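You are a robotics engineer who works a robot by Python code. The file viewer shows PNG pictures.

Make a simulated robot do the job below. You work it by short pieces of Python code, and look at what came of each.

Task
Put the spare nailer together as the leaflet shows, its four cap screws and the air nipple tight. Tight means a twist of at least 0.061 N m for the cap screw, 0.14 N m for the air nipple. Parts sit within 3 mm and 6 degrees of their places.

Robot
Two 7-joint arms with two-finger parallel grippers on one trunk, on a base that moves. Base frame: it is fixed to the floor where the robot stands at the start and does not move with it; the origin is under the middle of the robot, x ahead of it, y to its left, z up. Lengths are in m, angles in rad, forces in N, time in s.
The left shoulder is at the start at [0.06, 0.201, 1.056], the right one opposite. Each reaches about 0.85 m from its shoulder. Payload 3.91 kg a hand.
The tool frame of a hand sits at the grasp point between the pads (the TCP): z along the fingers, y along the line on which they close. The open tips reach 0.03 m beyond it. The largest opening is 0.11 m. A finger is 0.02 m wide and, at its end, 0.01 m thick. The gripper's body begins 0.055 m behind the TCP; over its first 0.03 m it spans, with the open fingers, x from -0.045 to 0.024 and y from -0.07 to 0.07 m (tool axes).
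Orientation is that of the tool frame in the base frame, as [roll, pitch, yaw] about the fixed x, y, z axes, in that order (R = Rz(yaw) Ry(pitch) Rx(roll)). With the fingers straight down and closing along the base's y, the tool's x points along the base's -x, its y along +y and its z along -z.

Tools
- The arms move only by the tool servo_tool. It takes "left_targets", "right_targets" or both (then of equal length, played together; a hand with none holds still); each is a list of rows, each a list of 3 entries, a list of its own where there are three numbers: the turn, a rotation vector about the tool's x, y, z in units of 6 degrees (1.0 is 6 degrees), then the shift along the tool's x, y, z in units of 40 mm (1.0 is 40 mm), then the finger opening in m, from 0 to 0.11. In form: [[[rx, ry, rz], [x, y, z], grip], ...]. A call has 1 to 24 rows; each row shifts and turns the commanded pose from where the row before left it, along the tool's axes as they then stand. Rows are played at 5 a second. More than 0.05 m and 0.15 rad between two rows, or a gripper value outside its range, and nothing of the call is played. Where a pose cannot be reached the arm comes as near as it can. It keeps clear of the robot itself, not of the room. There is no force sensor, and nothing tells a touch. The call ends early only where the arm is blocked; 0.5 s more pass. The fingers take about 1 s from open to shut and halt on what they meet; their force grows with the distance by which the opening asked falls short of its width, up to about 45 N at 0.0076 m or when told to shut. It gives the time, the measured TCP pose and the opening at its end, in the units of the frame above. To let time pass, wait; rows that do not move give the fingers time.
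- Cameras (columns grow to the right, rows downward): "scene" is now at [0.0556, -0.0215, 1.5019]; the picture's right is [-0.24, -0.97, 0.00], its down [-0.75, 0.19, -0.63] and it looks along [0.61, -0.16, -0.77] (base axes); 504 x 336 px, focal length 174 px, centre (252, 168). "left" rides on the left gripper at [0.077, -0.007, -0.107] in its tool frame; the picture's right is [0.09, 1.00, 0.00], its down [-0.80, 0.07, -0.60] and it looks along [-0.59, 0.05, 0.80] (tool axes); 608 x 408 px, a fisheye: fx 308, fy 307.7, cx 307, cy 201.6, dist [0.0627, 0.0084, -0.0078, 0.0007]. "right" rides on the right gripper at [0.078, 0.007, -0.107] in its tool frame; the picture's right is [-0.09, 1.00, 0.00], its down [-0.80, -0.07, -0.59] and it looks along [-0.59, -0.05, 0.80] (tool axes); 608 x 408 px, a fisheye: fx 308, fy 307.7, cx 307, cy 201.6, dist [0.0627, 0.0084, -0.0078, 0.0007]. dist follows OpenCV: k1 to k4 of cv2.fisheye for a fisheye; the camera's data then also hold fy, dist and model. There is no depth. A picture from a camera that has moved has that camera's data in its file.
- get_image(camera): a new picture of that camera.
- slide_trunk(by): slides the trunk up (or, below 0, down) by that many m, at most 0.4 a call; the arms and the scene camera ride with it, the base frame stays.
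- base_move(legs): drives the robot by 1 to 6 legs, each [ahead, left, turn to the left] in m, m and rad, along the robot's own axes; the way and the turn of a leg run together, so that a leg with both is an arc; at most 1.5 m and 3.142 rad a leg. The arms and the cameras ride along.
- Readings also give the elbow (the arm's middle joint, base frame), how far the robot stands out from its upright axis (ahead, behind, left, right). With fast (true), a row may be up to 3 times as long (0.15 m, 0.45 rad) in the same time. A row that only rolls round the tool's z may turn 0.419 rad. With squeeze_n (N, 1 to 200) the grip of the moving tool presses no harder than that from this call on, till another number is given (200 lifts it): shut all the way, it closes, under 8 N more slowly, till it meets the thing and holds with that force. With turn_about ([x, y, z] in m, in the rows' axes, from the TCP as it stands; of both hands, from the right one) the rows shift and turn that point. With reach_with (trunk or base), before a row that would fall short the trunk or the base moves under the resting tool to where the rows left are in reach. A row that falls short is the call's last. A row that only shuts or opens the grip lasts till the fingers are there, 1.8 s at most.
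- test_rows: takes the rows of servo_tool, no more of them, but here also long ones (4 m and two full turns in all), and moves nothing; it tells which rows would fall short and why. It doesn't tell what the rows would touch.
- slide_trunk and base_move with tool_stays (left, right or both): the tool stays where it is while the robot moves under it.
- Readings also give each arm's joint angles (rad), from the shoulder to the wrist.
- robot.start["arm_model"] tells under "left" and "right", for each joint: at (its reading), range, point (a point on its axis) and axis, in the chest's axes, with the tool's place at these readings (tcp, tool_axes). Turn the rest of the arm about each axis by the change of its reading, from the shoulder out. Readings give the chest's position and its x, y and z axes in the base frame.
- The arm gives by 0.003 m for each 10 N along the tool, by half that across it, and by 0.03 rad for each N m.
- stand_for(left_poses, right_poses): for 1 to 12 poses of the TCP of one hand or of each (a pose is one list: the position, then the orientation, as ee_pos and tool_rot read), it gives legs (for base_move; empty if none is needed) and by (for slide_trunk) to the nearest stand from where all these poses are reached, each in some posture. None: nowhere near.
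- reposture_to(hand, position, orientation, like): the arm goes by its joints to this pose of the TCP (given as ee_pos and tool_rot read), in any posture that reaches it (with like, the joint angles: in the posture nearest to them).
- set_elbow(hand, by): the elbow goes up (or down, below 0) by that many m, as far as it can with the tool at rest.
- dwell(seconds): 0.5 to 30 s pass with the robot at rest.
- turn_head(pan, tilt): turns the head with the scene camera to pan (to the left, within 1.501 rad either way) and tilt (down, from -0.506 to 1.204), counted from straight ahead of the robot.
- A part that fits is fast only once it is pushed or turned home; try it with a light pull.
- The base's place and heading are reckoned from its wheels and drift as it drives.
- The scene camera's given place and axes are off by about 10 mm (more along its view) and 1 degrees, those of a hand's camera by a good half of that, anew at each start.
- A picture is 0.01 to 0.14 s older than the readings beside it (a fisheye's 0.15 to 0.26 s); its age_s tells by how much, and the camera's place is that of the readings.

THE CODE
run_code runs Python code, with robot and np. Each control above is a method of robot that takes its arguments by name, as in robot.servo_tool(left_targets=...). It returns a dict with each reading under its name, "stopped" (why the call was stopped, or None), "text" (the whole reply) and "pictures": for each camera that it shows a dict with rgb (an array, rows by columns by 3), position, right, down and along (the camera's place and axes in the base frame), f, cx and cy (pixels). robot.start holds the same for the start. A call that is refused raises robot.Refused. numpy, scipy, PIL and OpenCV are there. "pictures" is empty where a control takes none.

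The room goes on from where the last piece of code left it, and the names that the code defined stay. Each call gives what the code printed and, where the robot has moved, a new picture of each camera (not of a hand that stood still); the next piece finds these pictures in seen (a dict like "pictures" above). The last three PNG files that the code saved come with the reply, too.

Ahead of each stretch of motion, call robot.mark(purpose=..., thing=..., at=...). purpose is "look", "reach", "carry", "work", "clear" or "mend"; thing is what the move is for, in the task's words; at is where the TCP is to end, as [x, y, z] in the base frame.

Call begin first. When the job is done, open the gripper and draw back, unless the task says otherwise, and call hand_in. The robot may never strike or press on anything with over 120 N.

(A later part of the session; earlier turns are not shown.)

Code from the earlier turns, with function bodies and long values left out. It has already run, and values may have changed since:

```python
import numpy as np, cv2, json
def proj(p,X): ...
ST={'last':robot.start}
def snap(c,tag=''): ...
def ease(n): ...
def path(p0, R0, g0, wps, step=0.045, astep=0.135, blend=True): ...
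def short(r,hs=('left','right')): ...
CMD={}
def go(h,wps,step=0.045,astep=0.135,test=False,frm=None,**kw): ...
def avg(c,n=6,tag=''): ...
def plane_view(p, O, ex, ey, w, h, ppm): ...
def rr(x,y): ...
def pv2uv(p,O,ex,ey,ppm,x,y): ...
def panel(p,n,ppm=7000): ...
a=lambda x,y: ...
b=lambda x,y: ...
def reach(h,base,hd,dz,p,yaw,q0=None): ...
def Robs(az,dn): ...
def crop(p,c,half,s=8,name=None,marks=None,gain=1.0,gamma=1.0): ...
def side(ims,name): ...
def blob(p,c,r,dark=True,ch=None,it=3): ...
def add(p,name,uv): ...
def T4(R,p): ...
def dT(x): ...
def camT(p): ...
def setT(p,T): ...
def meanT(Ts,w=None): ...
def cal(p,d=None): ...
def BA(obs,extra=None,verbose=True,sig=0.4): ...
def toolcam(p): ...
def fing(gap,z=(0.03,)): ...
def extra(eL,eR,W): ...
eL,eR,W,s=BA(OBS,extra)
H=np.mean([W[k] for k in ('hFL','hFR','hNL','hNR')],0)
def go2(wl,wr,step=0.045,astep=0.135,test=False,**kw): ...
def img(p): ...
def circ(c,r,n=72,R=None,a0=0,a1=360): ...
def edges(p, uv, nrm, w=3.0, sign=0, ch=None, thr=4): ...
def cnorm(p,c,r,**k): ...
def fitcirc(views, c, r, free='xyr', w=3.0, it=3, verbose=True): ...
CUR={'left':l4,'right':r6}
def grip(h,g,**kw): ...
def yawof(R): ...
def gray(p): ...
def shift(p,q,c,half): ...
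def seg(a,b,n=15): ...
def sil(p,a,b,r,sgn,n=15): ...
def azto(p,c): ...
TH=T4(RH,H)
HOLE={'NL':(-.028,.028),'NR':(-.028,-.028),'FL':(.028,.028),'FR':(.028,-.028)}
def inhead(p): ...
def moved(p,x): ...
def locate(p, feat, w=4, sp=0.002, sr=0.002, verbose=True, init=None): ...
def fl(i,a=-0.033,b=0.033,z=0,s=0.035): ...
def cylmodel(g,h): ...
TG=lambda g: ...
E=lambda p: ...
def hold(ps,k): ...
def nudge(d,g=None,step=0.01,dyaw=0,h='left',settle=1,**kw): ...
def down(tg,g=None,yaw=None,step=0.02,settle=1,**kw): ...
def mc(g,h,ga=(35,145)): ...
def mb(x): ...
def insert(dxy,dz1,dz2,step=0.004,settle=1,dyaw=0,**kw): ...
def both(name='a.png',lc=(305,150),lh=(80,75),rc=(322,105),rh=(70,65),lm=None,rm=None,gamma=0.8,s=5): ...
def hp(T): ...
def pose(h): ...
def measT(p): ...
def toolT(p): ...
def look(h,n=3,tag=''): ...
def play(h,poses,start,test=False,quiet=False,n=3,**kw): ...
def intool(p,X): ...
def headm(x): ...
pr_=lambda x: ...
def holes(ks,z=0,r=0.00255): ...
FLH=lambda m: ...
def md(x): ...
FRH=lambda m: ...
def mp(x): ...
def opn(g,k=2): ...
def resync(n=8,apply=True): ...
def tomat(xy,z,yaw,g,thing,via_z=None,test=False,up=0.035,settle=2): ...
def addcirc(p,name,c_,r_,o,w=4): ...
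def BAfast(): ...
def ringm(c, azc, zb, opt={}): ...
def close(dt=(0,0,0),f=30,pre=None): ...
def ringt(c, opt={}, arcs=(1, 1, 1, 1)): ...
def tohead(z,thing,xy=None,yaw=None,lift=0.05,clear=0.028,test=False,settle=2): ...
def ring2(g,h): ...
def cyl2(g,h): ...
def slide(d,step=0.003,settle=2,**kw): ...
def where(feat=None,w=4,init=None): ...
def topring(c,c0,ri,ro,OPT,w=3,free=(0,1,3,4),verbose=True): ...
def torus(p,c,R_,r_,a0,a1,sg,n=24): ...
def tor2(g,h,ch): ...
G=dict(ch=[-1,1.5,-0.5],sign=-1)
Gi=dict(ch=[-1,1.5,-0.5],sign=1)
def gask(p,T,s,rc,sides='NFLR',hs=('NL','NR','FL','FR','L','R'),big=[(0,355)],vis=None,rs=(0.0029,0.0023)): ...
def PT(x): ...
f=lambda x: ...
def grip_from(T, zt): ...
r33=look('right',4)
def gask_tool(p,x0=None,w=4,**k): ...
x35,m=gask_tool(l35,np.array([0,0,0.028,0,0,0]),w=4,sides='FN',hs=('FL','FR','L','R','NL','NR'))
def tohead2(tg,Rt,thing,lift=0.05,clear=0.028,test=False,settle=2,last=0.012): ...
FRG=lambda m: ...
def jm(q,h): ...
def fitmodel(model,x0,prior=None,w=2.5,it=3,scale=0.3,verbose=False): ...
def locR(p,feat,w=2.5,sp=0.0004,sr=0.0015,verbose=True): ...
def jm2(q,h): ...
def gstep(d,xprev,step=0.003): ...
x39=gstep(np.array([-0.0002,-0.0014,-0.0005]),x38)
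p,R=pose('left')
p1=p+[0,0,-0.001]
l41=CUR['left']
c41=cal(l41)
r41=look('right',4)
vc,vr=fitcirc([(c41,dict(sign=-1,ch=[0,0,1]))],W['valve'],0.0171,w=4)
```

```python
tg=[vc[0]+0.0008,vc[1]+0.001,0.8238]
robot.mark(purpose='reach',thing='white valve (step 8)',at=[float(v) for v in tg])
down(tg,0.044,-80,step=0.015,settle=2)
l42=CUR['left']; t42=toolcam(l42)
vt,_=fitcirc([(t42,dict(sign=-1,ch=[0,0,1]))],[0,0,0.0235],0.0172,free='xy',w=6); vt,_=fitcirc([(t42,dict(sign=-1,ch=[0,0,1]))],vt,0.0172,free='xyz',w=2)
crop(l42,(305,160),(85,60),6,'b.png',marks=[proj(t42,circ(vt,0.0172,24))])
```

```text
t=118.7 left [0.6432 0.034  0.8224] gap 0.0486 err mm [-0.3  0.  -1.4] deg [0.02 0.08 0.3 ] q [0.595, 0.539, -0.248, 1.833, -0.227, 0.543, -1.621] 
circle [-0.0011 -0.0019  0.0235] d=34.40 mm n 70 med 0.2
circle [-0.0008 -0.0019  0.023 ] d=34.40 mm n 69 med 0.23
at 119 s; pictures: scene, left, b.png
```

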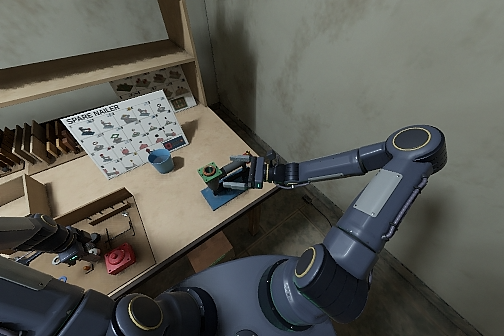

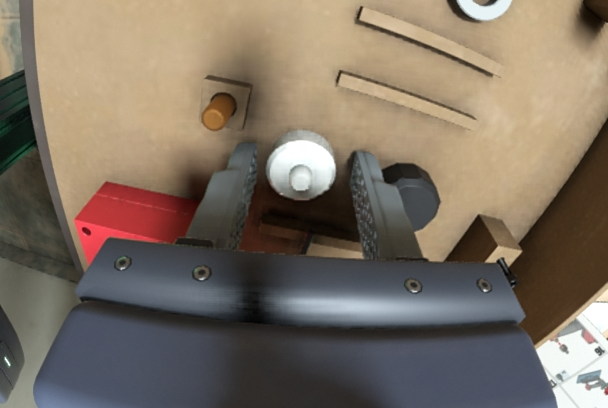

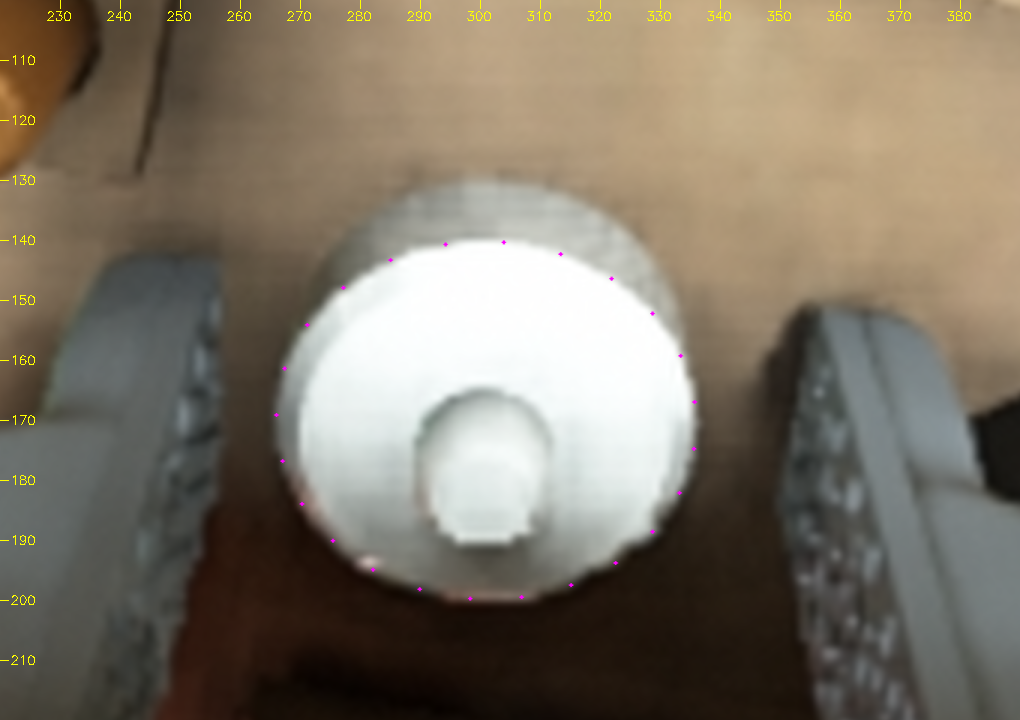

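```python
close((-0.0006,-0.0015,0),20)
l43=CUR['left']; t43=toolcam(l43); vt,_=fitcirc([(t43,dict(sign=-1,ch=[0,0,1],arcs=[(-60,60),(120,240)]))],[0,0,0.023],0.0172,free='xy',w=4)
HX=(TH@[-0.0006,0.0004,0,1])[:2]
tohead(1.0205,'white valve (step 8)'); look('right')
l44,r44=CUR['left'],CUR['right']
both('a.png',lh=(75,70),s=6,rh=(60,50),rc=(322,112),lc=(305,145),gamma=0.9)
```

```text
t=120.0 left [0.6423 0.0333 0.8233] gap 0.0329 err mm [ 0.1  0.2 -0.5] deg [0.05 0.34 0.27] q [0.59, 0.539, -0.25, 1.836, -0.229, 0.545, -1.616] 
circle [0.0003 0.0003 0.023 ] d=34.40 mm n 47 med 0.17
t=124.9 left [ 0.6057 -0.4446  1.0209] gap 0.0329 err mm [ 0.5 -0.3  0.4] deg [0.11 0.1  0.24] q [-0.45, 0.668, 0.058, 1.463, -0.367, 1.211, -0.499]
at 125 s; pictures: scene, left, a.png
```

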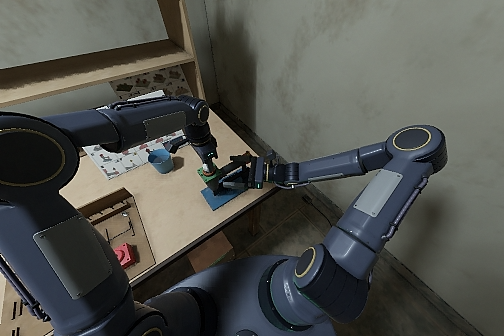

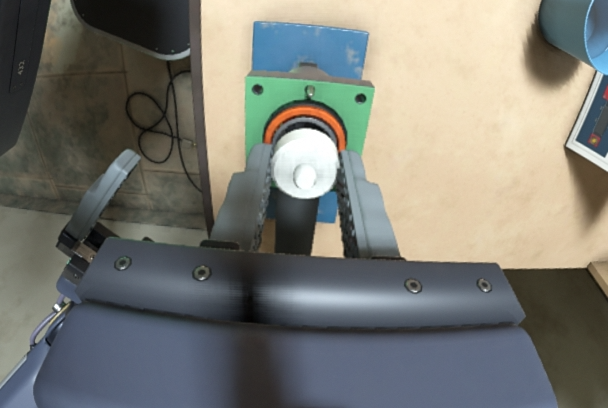

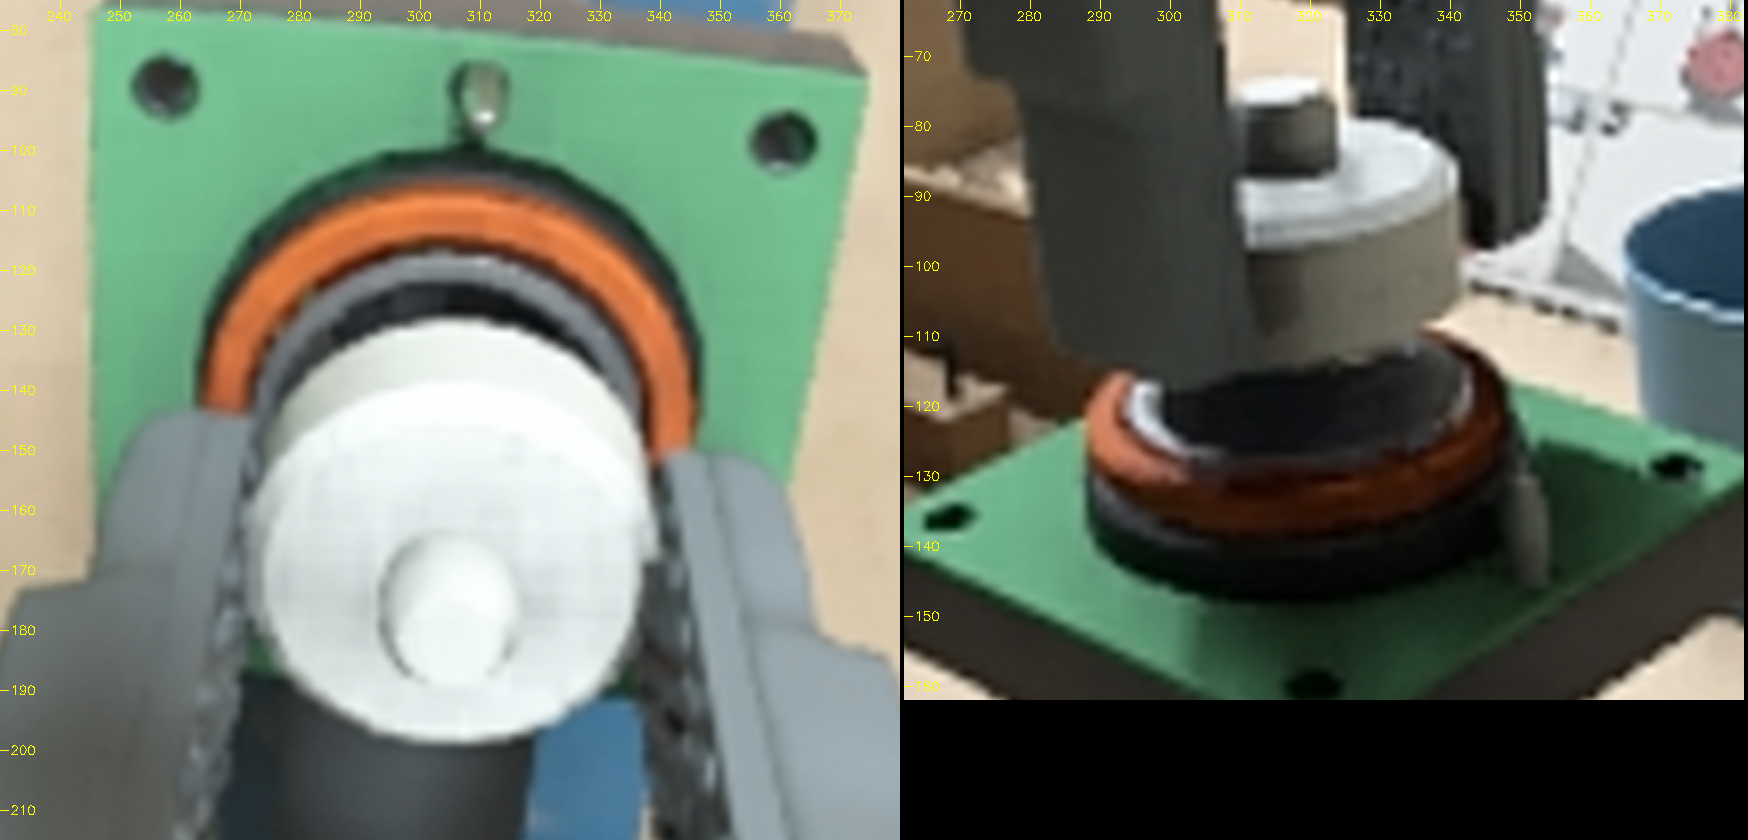

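```python
h33=locR(r33,lambda m:holes(HOLE))
sh=np.mean([shift(r33,r41,c_,12) for c_ in ((340,190),(300,185),(380,205))],0); print('image shift',sh)
def shifted(h,p,sh):
    # same camera, turned so that the picture shifts by sh px
    T=camT(h)@dT(np.r_[0,0,0,sh[1]/308,-sh[0]/308,0]); return setT(p,T)
h41=shifted(h33,r41,sh)
m=lambda x:gask(h41,PT(np.r_[x[:3],0,0,x[3]]),0.0352,0.0244,sides='',hs=('NL','NR','FR'),big=[])+[(h41,(lambda T:fl(k,a_,b_,s=0.0352)@T[:3,:3].T+T[:3,3])(PT(np.r_[x[:3],0,0,x[3]])),dict(ctr=[0,0,0],**G)) for k,a_,b_ in (('F',-0.033,0.0),('L',-0.033,-0.012),('N',-0.03,0.03),('R',-0.03,-0.008))]
xg=fitmodel(m,[0,0,0.0015,0],lambda x:[(x[2]-0.0015)/0.0004],verbose=True); print(xg[:3]*1e3,np.degrees(xg[3]))
TGH=PT(np.r_[xg[:3],0,0,xg[3]])
def gholes(ks): 
    return [(circ((TGH@[*HOLE[k],0,1])[:3],0.0029,20),dict(ctr=(TGH@[*HOLE[k],0,1])[:3],**Gi)) for k in ks]
def gedge(k,a_,b_): return (fl(k,a_,b_,s=0.0352)@TGH[:3,:3].T+TGH[:3,3],dict(ctr=[0,0,0],**G))
GL=lambda m:gholes(['NL','FL'])+[gedge('N',0.012,0.032),gedge('F',0.012,0.032),gedge('L',-0.03,0.03)]
GR=lambda m:gholes(['NL','NR','FR'])+[gedge('F',-0.033,-0.018),gedge('L',-0.033,-0.022)]
def locate(p,feat,w=4,sp=0.002,sr=0.002,verbose=True,init=None):
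    q=inhead(p)
    x=fitmodel(lambda x:[(m,X,o) for m in [moved(q,x)] for X,o in feat(m)],np.zeros(6) if init is None else init,lambda x:np.r_[x[:3]/sp,x[3:]/sr],w=w,it=4,verbose=verbose)
    if verbose: print('  camera shift mm',np.round(x[:3]*1e3,2),'deg',np.round(np.degrees(x[3:]),2))
    m=moved(q,x); m['dx']=x; return m
g44=locate(l44,GL); h44=locR(r44,GR); print('tool',TG(g44)[:3,3]*1e3,'cmd',hp(l44['C']))
def mv(g,h):
    def m(x):
        b=x[:3]; t=b+[0,0,x[4]]; r=x[3]
        return [(g,circ(t,r,24,a0=215,a1=325),dict(ctr=t,sign=-1)),(g,circ(b,r,24,a0=35,a1=145),dict(ctr=b,sign=-1)),(h,sil(h,b+[0,0,.002],t-[0,0,.001],r,-1,8),dict(ctr=t)),(h,sil(h,b+[0,0,.002],t-[0,0,.001],r,1,8),dict(ctr=t)),(h,circ(b,r,16,a0=225,a1=290),dict(ctr=b,sign=-1)),(h,circ(t,r,16,a0=235,a1=300),dict(ctr=t,sign=1))]
    return m
m=mv(g44,h44); x=fitmodel(m,[0,0,0.0225,0.017,0.012],w=3,verbose=True); print('valve',x*1e3)
def mc3(g,h):
    def m(x):
        t=x[:3]
        return [(g,circ(t,0.0153,24,a0=40,a1=140),dict(ctr=t,sign=1)),(g,circ(t,0.0179,24,a0=40,a1=140),dict(ctr=t,ch=[-.5,0,1],sign=-1)),(h,circ(t,0.0153,20,a0=150,a1=310),dict(ctr=t,sign=1)),(h,circ(t,0.0179,20,a0=150,a1=310),dict(ctr=t,ch=[-.5,0,1],sign=-1))]
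    return m
m2=mc3(g44,h44); xc=fitmodel(m2,[-0.0005,0.0003,0.0137],w=2,verbose=True); print('cyl',xc*1e3)
both('b.png',lh=(75,70),s=6,rh=(60,50),rc=(322,112),lc=(305,145),gamma=0.9,lm=[proj(p,X) for p,X,o in m(x)+m2(xc) if p is g44],rm=[proj(p,X) for p,X,o in m(x)+m2(xc) if p is h44])
```

```text
curves (n, mean px): [(20, 0.07), (24, -0.08), (8, -1.13), (24, 0.19)]
  right camera shift mm [0.44 0.73 0.33] deg [ 0.02  0.03 -0.01]
image shift [ 0.1015 -0.3291]
  curves (n, mean px): [(16, 0.28), (16, 0.28), (16, 0.15), (15, 0.09), (15, -0.07), (15, -0.08), (15, -0.14)]
[-0.6059 -0.3201  1.9064] 0.25412696909372184
  curves (n, mean px): [(20, 0.01), (20, 0.0), (15, 0.2), (15, 0.14), (15, -0.06)]
  camera shift mm [ 0.19 -0.73  2.15] deg [-0.02 -0.02 -0.05]
  curves (n, mean px): [(18, 0.29), (20, 0.18), (20, 0.17), (15, -0.03), (15, -0.02)]
  right camera shift mm [-0.12 -0.14 -0.01] deg [-0.03 -0.03  0.04]
tool [-0.1337 -0.5438 60.1738] cmd [-0.6     0.4    57.7731]
  curves (n, mean px): [(24, -0.21), (24, 0.01), (0, None), (6, 1.35), (14, 0.06), (6, -0.29)]
valve [ 0.0002 -1.0122 24.2379 17.3063 11.4883]
  curves (n, mean px): [(24, 0.06), (24, -0.14), (19, 0.12), (19, -0.33)]
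cyl [-0.6537  0.1308 13.3834]
at 125 s; pictures: b.png
```

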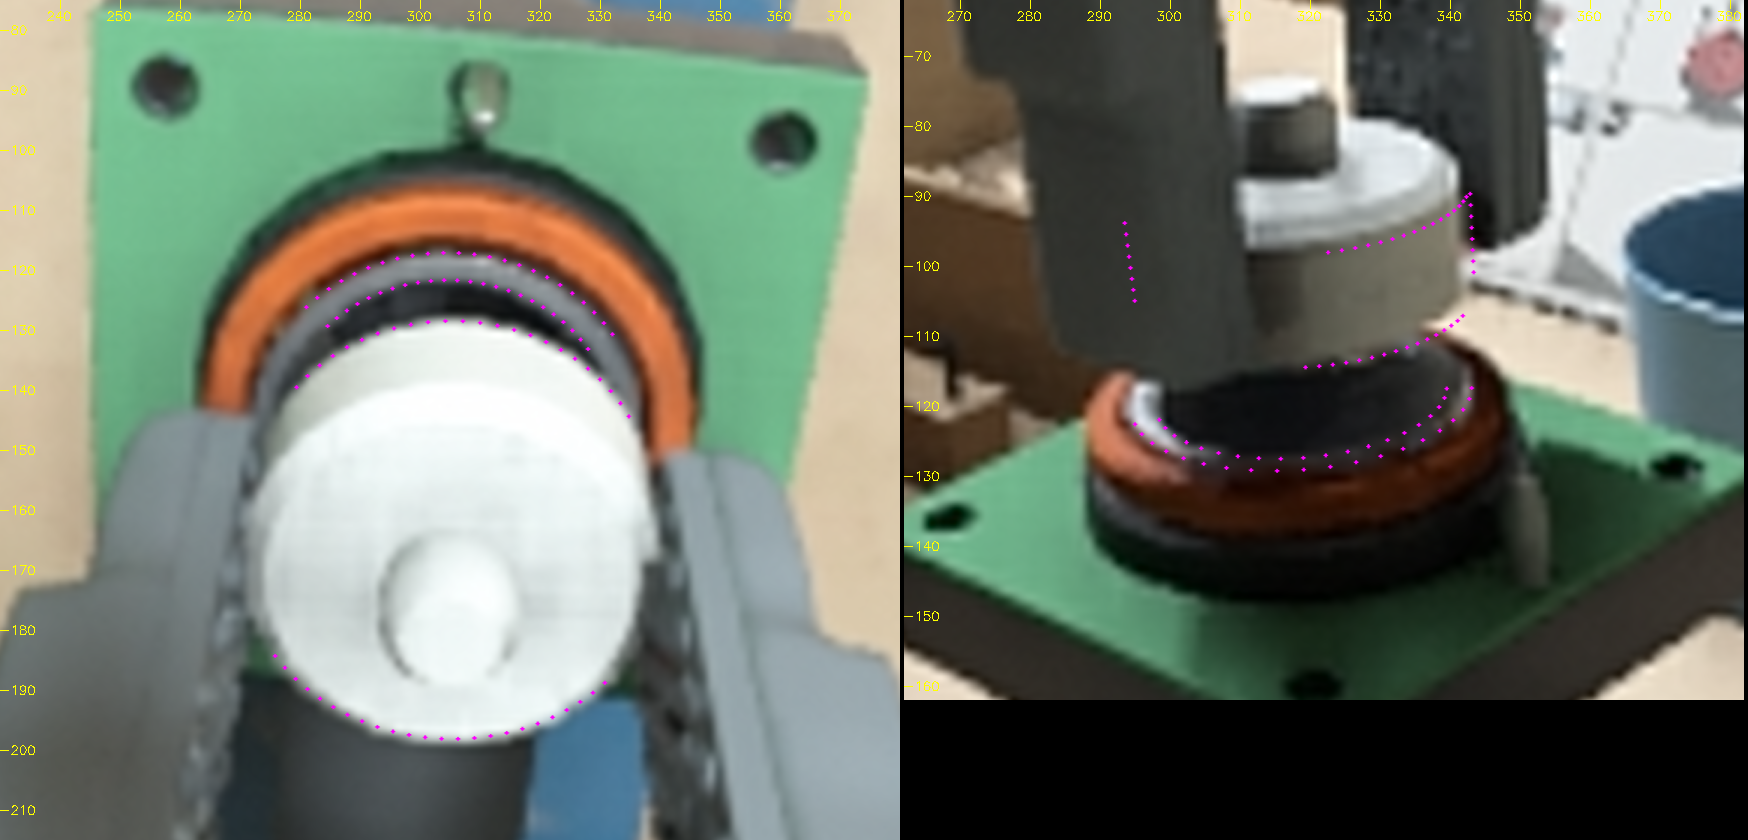

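```python
robot.mark(purpose='carry',thing='white valve onto the cylinder (step 8)',at=[H[0],H[1],1.01])
slide([-0.0002,0.0002,-0.0085])
l45,r45=CUR['left'],CUR['right']; g45=locate(l45,GL); h45=locR(r45,GR); print('tool',TG(g45)[:3,3]*1e3,'cmd',hp(l45['C']))
def mv(g,h):
    def m(x):
        b=x[:3]; t=b+[0,0,x[3]]; r=0.017
        return [(g,circ(t,r,24,a0=215,a1=325),dict(ctr=t,sign=-1)),(g,circ(b,r,24,a0=35,a1=145),dict(ctr=b,sign=-1)),(h,sil(h,b+[0,0,.002],t-[0,0,.001],r,1,8),dict(ctr=t)),(h,circ(b,r,16,a0=225,a1=290),dict(ctr=b,sign=-1)),(h,circ(t,r,16,a0=235,a1=300),dict(ctr=t,sign=-1,ch=[0,0,-1])),(h,sil(h,t+[0,0,.003],t+[0,0,.008],0.0055,1,6),dict(ctr=t))]
    return m
m=mv(g45,h45); x=fitmodel(m,[0,-0.0003,0.0155,0.012],w=2.5,verbose=True); print('valve',x*1e3)
both('a.png',lh=(75,70),s=6,rh=(60,50),rc=(322,112),lc=(305,145),gamma=0.9,lm=[proj(p,X) for p,X,o in m(x) if p is g45],rm=[proj(p,X) for p,X,o in m(x) if p is h45])
```

```text
t=126.4 left [ 0.6052 -0.445   1.0125] gap 0.0329 err mm [ 0.2 -0.9  0.5] deg [0.08 0.08 0.22] q [-0.447, 0.679, 0.054, 1.473, -0.37, 1.189, -0.496] 
  curves (n, mean px): [(20, -0.05), (20, 0.07), (15, 0.11), (15, 0.15), (15, -0.07)]
  camera shift mm [ 0.24 -0.22  2.04] deg [-0.01 -0.02 -0.04]
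  curves (n, mean px): [(19, 0.27), (20, 0.15), (20, 0.21), (15, -0.05), (15, -0.01)]
  right camera shift mm [-0.14 -0.19 -0.04] deg [-0.01 -0.02  0.02]
tool [-0.4391 -0.1852 51.6176] cmd [-0.8     0.6    49.2731]
  curves (n, mean px): [(23, 0.45), (24, 0.49), (8, -0.13), (16, -0.12), (7, 0.35), (6, 0.27)]
valve [-0.4267  0.116  16.31   13.2316]
at 126 s; pictures: scene, left, a.png
```

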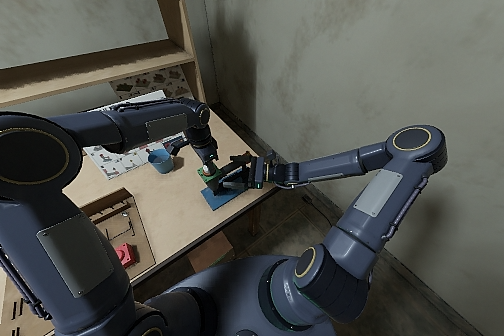

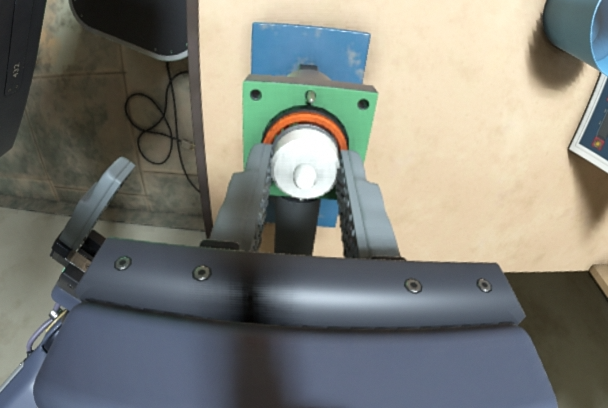

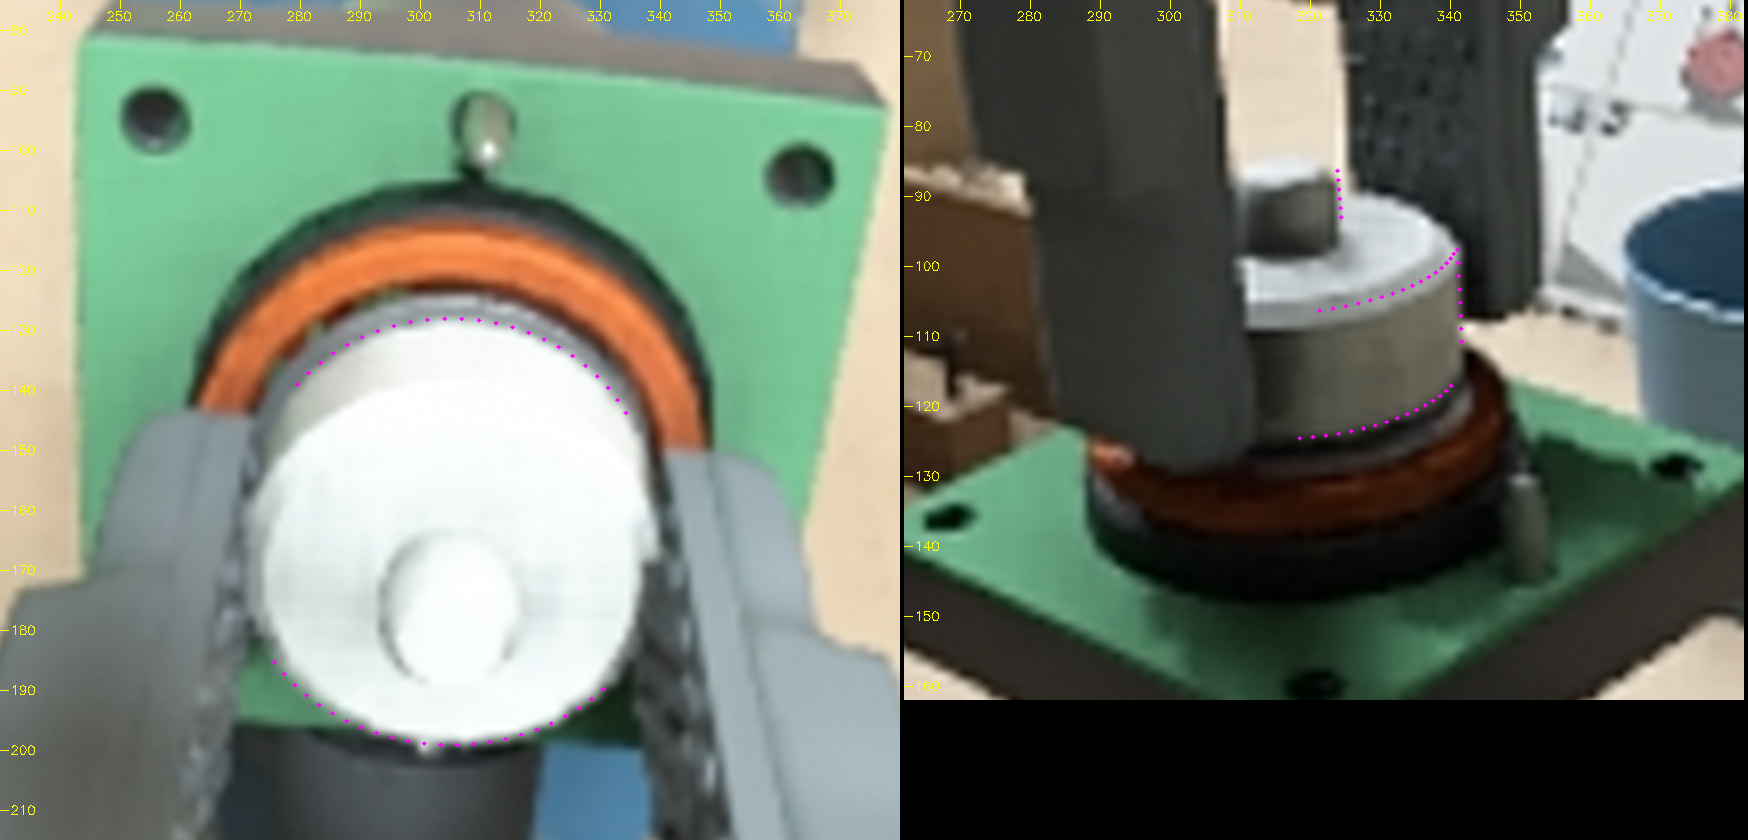

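```python
slide([0.0,0.0,-0.003],settle=1); g=where(GL)
robot.mark(purpose='clear',thing='white valve (step 8)',at=[float(v) for v in CMD['left'][0]])
opn(0.046,3); look('right')
l46,r46=CUR['left'],CUR['right']; g46=locate(l46,GL,verbose=False); h46=locR(r46,GR,verbose=False)
m=mv(g46,h46); x=fitmodel(m,[-0.0004,0.0001,0.0137,0.013],w=2.5,verbose=True); print('valve',x*1e3)
both('b.png',lh=(75,70),s=5,rh=(60,50),rc=(322,112),lc=(305,145),gamma=0.9,lm=[proj(p,X) for p,X,o in m(x) if p is g46],rm=[proj(p,X) for p,X,o in m(x) if p is h46])
```

```text
t=127.1 left [ 0.6053 -0.4442  1.0109] gap 0.0329 err mm [ 0.3 -0.   1.9] deg [0.12 0.06 0.18] q [-0.445, 0.681, 0.054, 1.475, -0.37, 1.183, -0.496] 
tool [-0.09  0.   49.98] cmd [-0.8   0.6  46.27] yaw -89.92
t=128.3 left [ 0.6062 -0.4443  1.0103] gap 0.0467 err mm [ 1.2 -0.1  1.3] deg [0.19 0.11 0.22] q [-0.447, 0.684, 0.054, 1.475, -0.37, 1.183, -0.496] 
  curves (n, mean px): [(23, 0.19), (24, 0.16), (8, -0.54), (16, -0.05), (12, 0.2), (6, 0.14)]
valve [-0.391   0.4133 11.8807 15.6155]
at 128 s; pictures: scene, left, b.png
```

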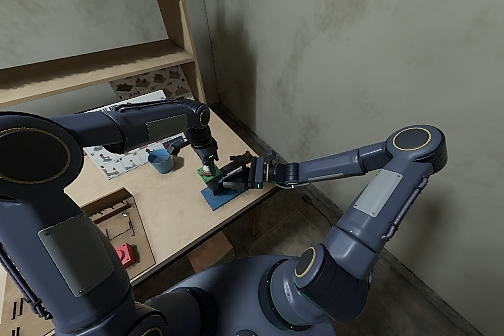

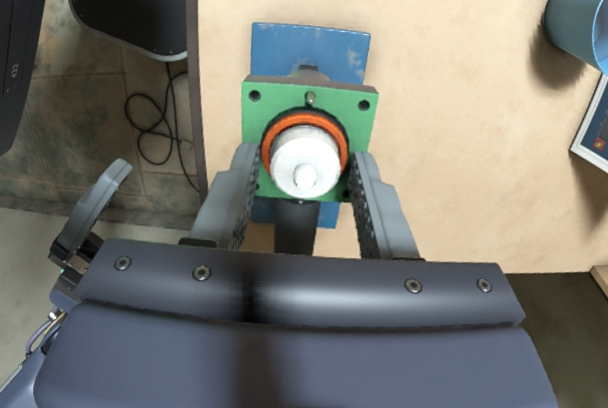

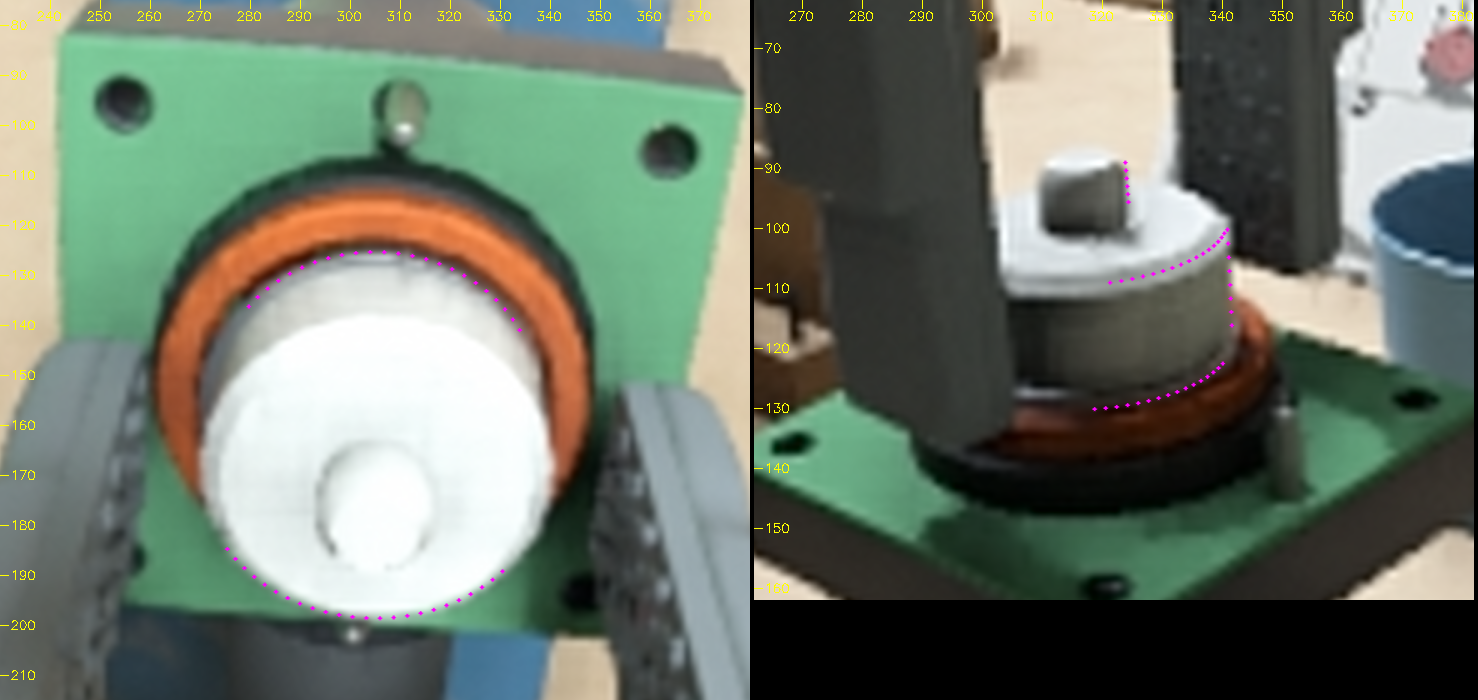

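```python
tomat(W['blue'][:2]+[0.001,0.001],0.848,-65,0.046,'blue ring (step 9)')
l47=CUR['left']; c47=cal(l47); r47=look('right',4)
BL=dict(o=dict(ch=[-1,0,1],sign=-1),i=dict(ch=[-1,0,1],sign=1))
x=topring(c47,[0.6105,0.1363,0.7895],0.0095,0.015,BL,w=4); print(x)
side([crop(l47,(305,138),(50,45),8,gamma=0.8,marks=[proj(c47,circ(x[:3],x[3],24)),proj(c47,circ(x[:3],x[4],24))]),crop(r47,(322,125),(70,50),7,gamma=0.8)],'a.png')
```

```text
t=133.1 left [0.6092 0.1359 0.8458] gap 0.0467 err mm [-2.  -1.4 -2.2] deg [-0.35  0.19  0.16] q [0.745, 0.482, -0.38, 1.738, 0.014, 0.648, -1.817] 
  curves (n, mean px): [(48, 0.03), (48, -0.03)]
[0.6096 0.1354 0.7895 0.0095 0.015 ]
at 133 s; pictures: scene, left, a.png
```

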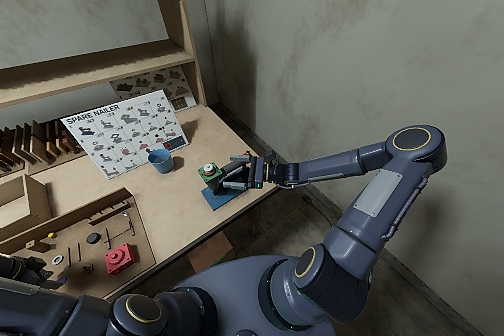

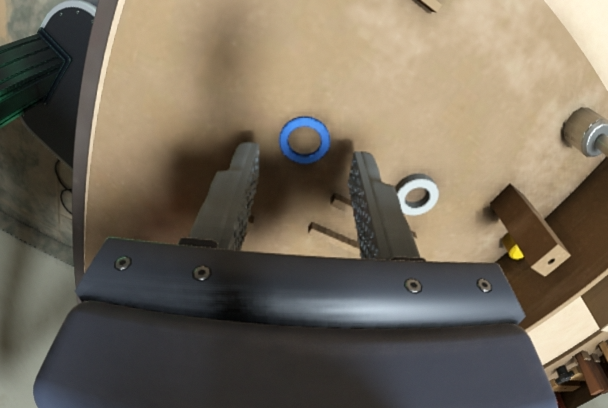

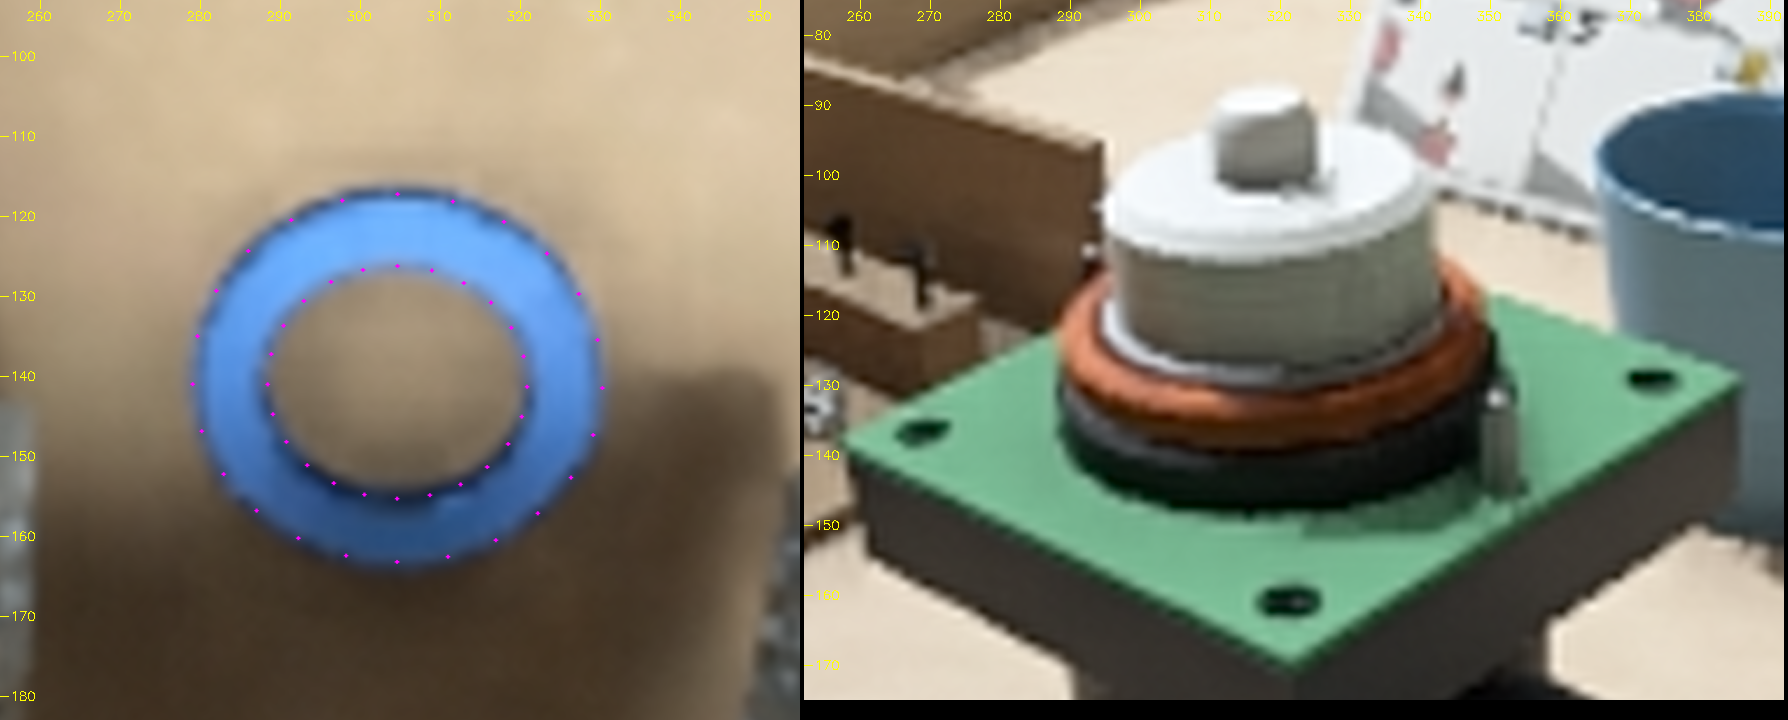

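```python
off=measT(l47)[:3,3]-l47['C'][:3,3]
tg=[x[0]-0.6*off[0],x[1]-0.6*off[1]+0.0005,0.8195]
robot.mark(purpose='reach',thing='blue ring (step 9)',at=[float(v) for v in tg])
down(tg,0.046,-65,step=0.012,settle=2)
l48=CUR['left']; t48=toolcam(l48)
xt=topring(t48,[0,0,0.029],0.0095,0.015,BL,w=6,free=(0,1)); xt=topring(t48,xt[:3],0.0095,0.015,BL,w=2,free=(0,1,2)); print(xt)
crop(l48,(305,160),(70,50),7,'c.png',gamma=0.7,marks=[proj(t48,circ(xt[:3],xt[3],36)),proj(t48,circ(xt[:3],xt[4],36))])
```

```text
t=134.4 left [0.6085 0.1356 0.8189] gap 0.0465 err mm [-2.3 -1.1 -0.6] deg [-0.19  0.08  0.14] q [0.777, 0.545, -0.358, 1.74, 0.033, 0.579, -1.833] 
  curves (n, mean px): [(47, 0.12), (48, 0.05)]
  curves (n, mean px): [(47, 0.06), (48, -0.06)]
[0.0008 0.0017 0.0295 0.0095 0.015 ]
at 134 s; pictures: scene, left, c.png
```

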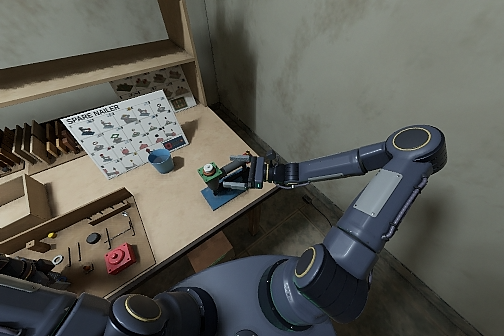

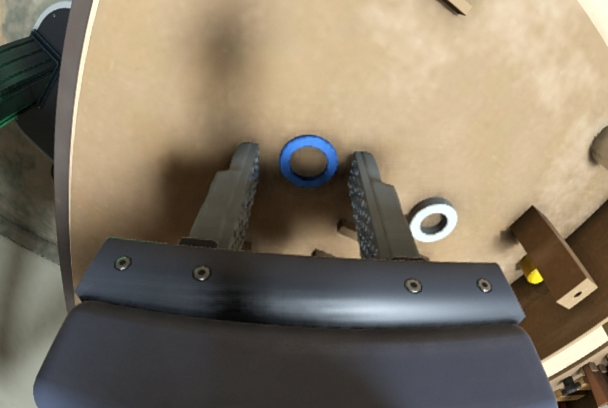

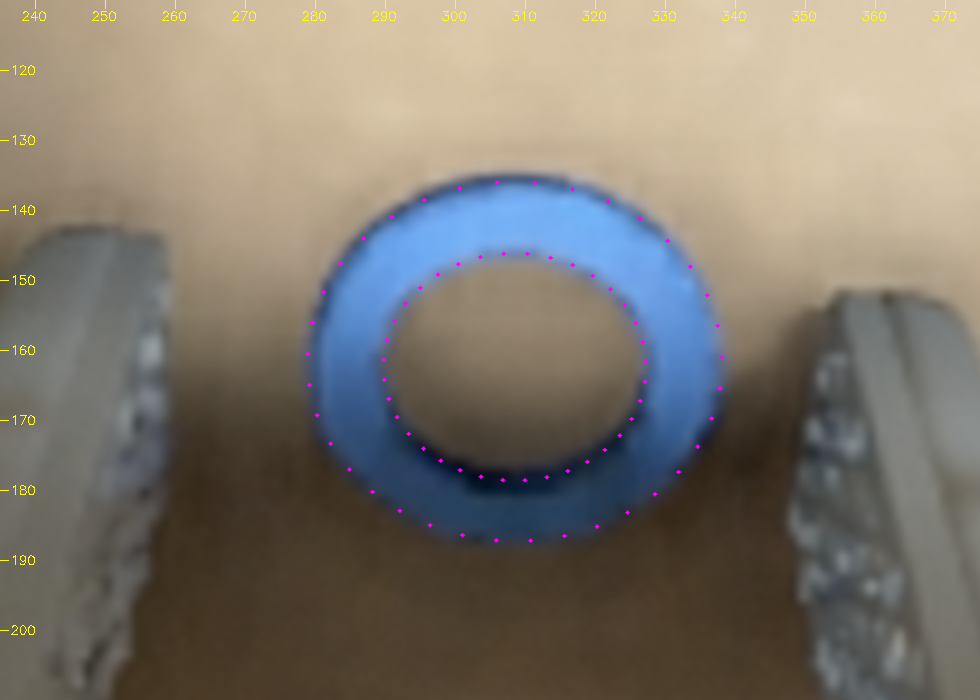

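```python
close((0.0006,0.0013,0.0009),15)
l49=CUR['left']; t49=toolcam(l49); xt=topring(t49,[0,0,0.029],0.0095,0.015,BL,w=4,free=(0,1,2)); print(xt)
if ST['last']['left_finger_gap']>0.026:
    tohead(1.033,'blue ring (step 9)'); look('right')
    l50,r50=CUR['left'],CUR['right']; g50=locate(l50,GL); h50=locR(r50,GR); print('tool',TG(g50)[:3,3]*1e3,'cmd',hp(l50['C']))
    both('a.png',lh=(75,70),s=6,rh=(60,50),rc=(322,100),lc=(305,140),gamma=0.9)
```

```text
t=137.2 left [0.6094 0.1358 0.8184] gap 0.0284 err mm [-2.4 -2.  -0.2] deg [-0.01  0.03  0.09] q [0.775, 0.546, -0.36, 1.738, 0.03, 0.578, -1.831] 
  curves (n, mean px): [(48, 0.27), (45, -0.14)]
[-0.0005  0.0001  0.0293  0.0095  0.015 ]
t=142.4 left [ 0.605  -0.4437  1.0341] gap 0.0284 err mm [-0.2  0.6  1.1] deg [-0.08  0.04  0.26] q [-0.475, 0.649, 0.033, 1.443, -0.344, 1.241, -0.513] 
  curves (n, mean px): [(20, 0.13), (20, 0.12), (15, 0.11), (15, 0.15), (15, -0.06)]
  camera shift mm [-0.7  -1.03  2.85] deg [-0.02  0.    0.01]
  curves (n, mean px): [(18, 0.23), (20, 0.18), (20, 0.2), (15, 0.02), (15, 0.02)]
  right camera shift mm [-0.25 -0.3  -0.01] deg [-0.   -0.02  0.02]
tool [-1.3893 -0.3245 73.8139] cmd [-0.6     0.4    70.2731]
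at 142 s; pictures: scene, left, a.png
```

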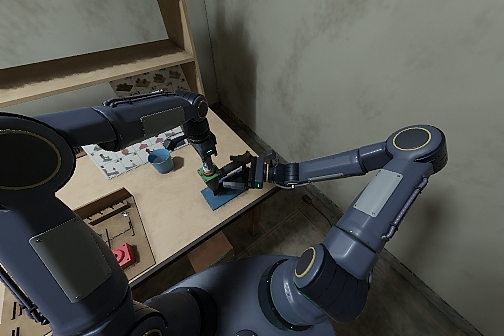

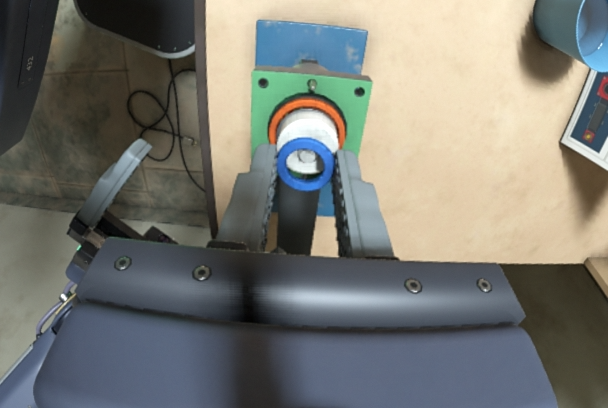

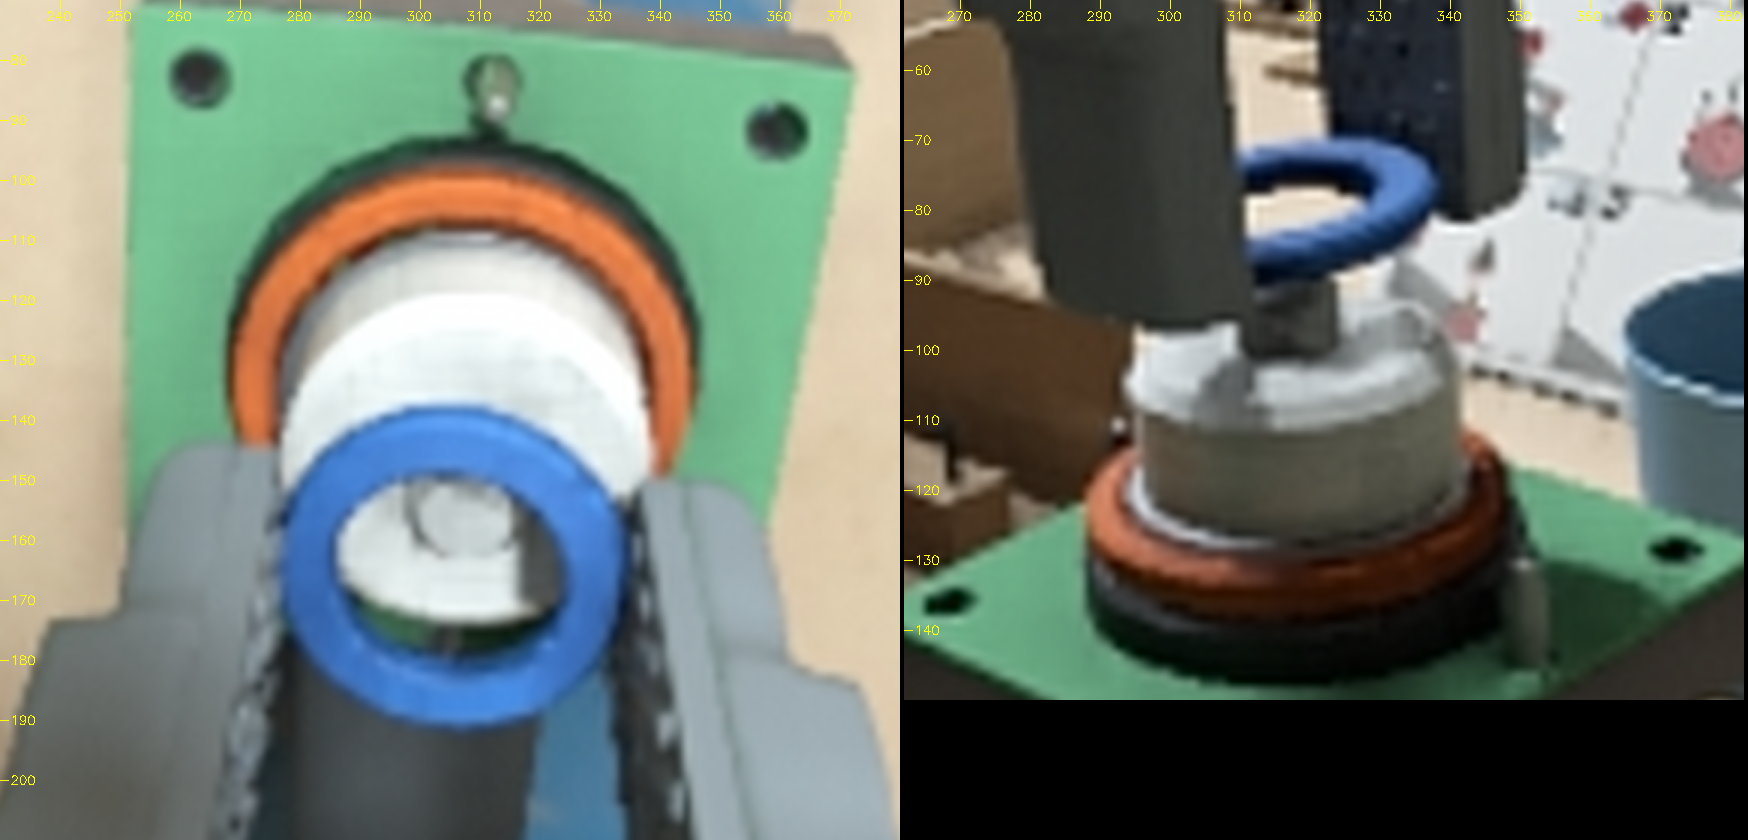

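```python
def mbl(g,h):
    def m(x):
        c=x[:3]; o=dict(ctr=c,**BL['o']); i=dict(ctr=c,**BL['i']); t=c+[0,0,0.001]; b=c-[0,0,0.001]
        return [(g,circ(b,x[4],24,a0=30,a1=150),o),(g,circ(t,x[4],24,a0=215,a1=325),o),(g,circ(t,x[3],24,a0=10,a1=170),i),(g,circ(b,x[3],24,a0=190,a1=350),i),
                (h,circ(b,x[4],20,a0=225,a1=310),o),(h,circ(t,x[4],20,a0=-40,a1=60),o),(h,circ(t,x[3],16,a0=225,a1=305),i),(h,circ(b,x[3],16,a0=-20,a1=60),i)]
    return m
m=mbl(g50,h50); x=fitmodel(m,[-0.0012,-0.0008,0.043,0.0095,0.0147],w=2.5,verbose=True); print('ring',x*1e3)
def mvt(g,h,ga=(30,150)):
    def m(x):
        t=x[:3]
        return [(g,circ(t,0.017,24,a0=ga[0],a1=ga[1]),dict(ctr=t,sign=-1,thr=2)),(h,sil(h,t-[0,0,.011],t-[0,0,.003],0.017,1,8),dict(ctr=t)),(h,sil(h,t-[0,0,.008],t-[0,0,.002],0.017,-1,8),dict(ctr=t)),(h,circ(t,0.017,20,a0=170,a1=290),dict(ctr=t,sign=-1))]
    return m
m2=mvt(g50,h50); xv=fitmodel(m2,[-0.0004,0.0003,0.026],w=2,verbose=True); print('valve',xv*1e3)
both('b.png',lh=(75,70),s=6,rh=(60,50),rc=(322,100),lc=(305,140),gamma=0.9,lm=[proj(p,X) for p,X,o in m(x)+m2(xv) if p is g50],rm=[proj(p,X) for p,X,o in m(x)+m2(xv) if p is h50])
```

```text
curves (n, mean px): [(24, -0.03), (24, -0.05), (24, 0.24), (24, 0.75), (20, 0.11), (20, -0.2), (14, -1.5), (10, -0.1)]
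ring [-1.2447 -0.9019 44.7723 10.0053 14.9721]
  curves (n, mean px): [(22, 0.07), (6, 0.17), (8, 0.01), (19, -0.06)]
valve [-0.0901  0.2513 26.1086]
at 142 s; pictures: b.png
```

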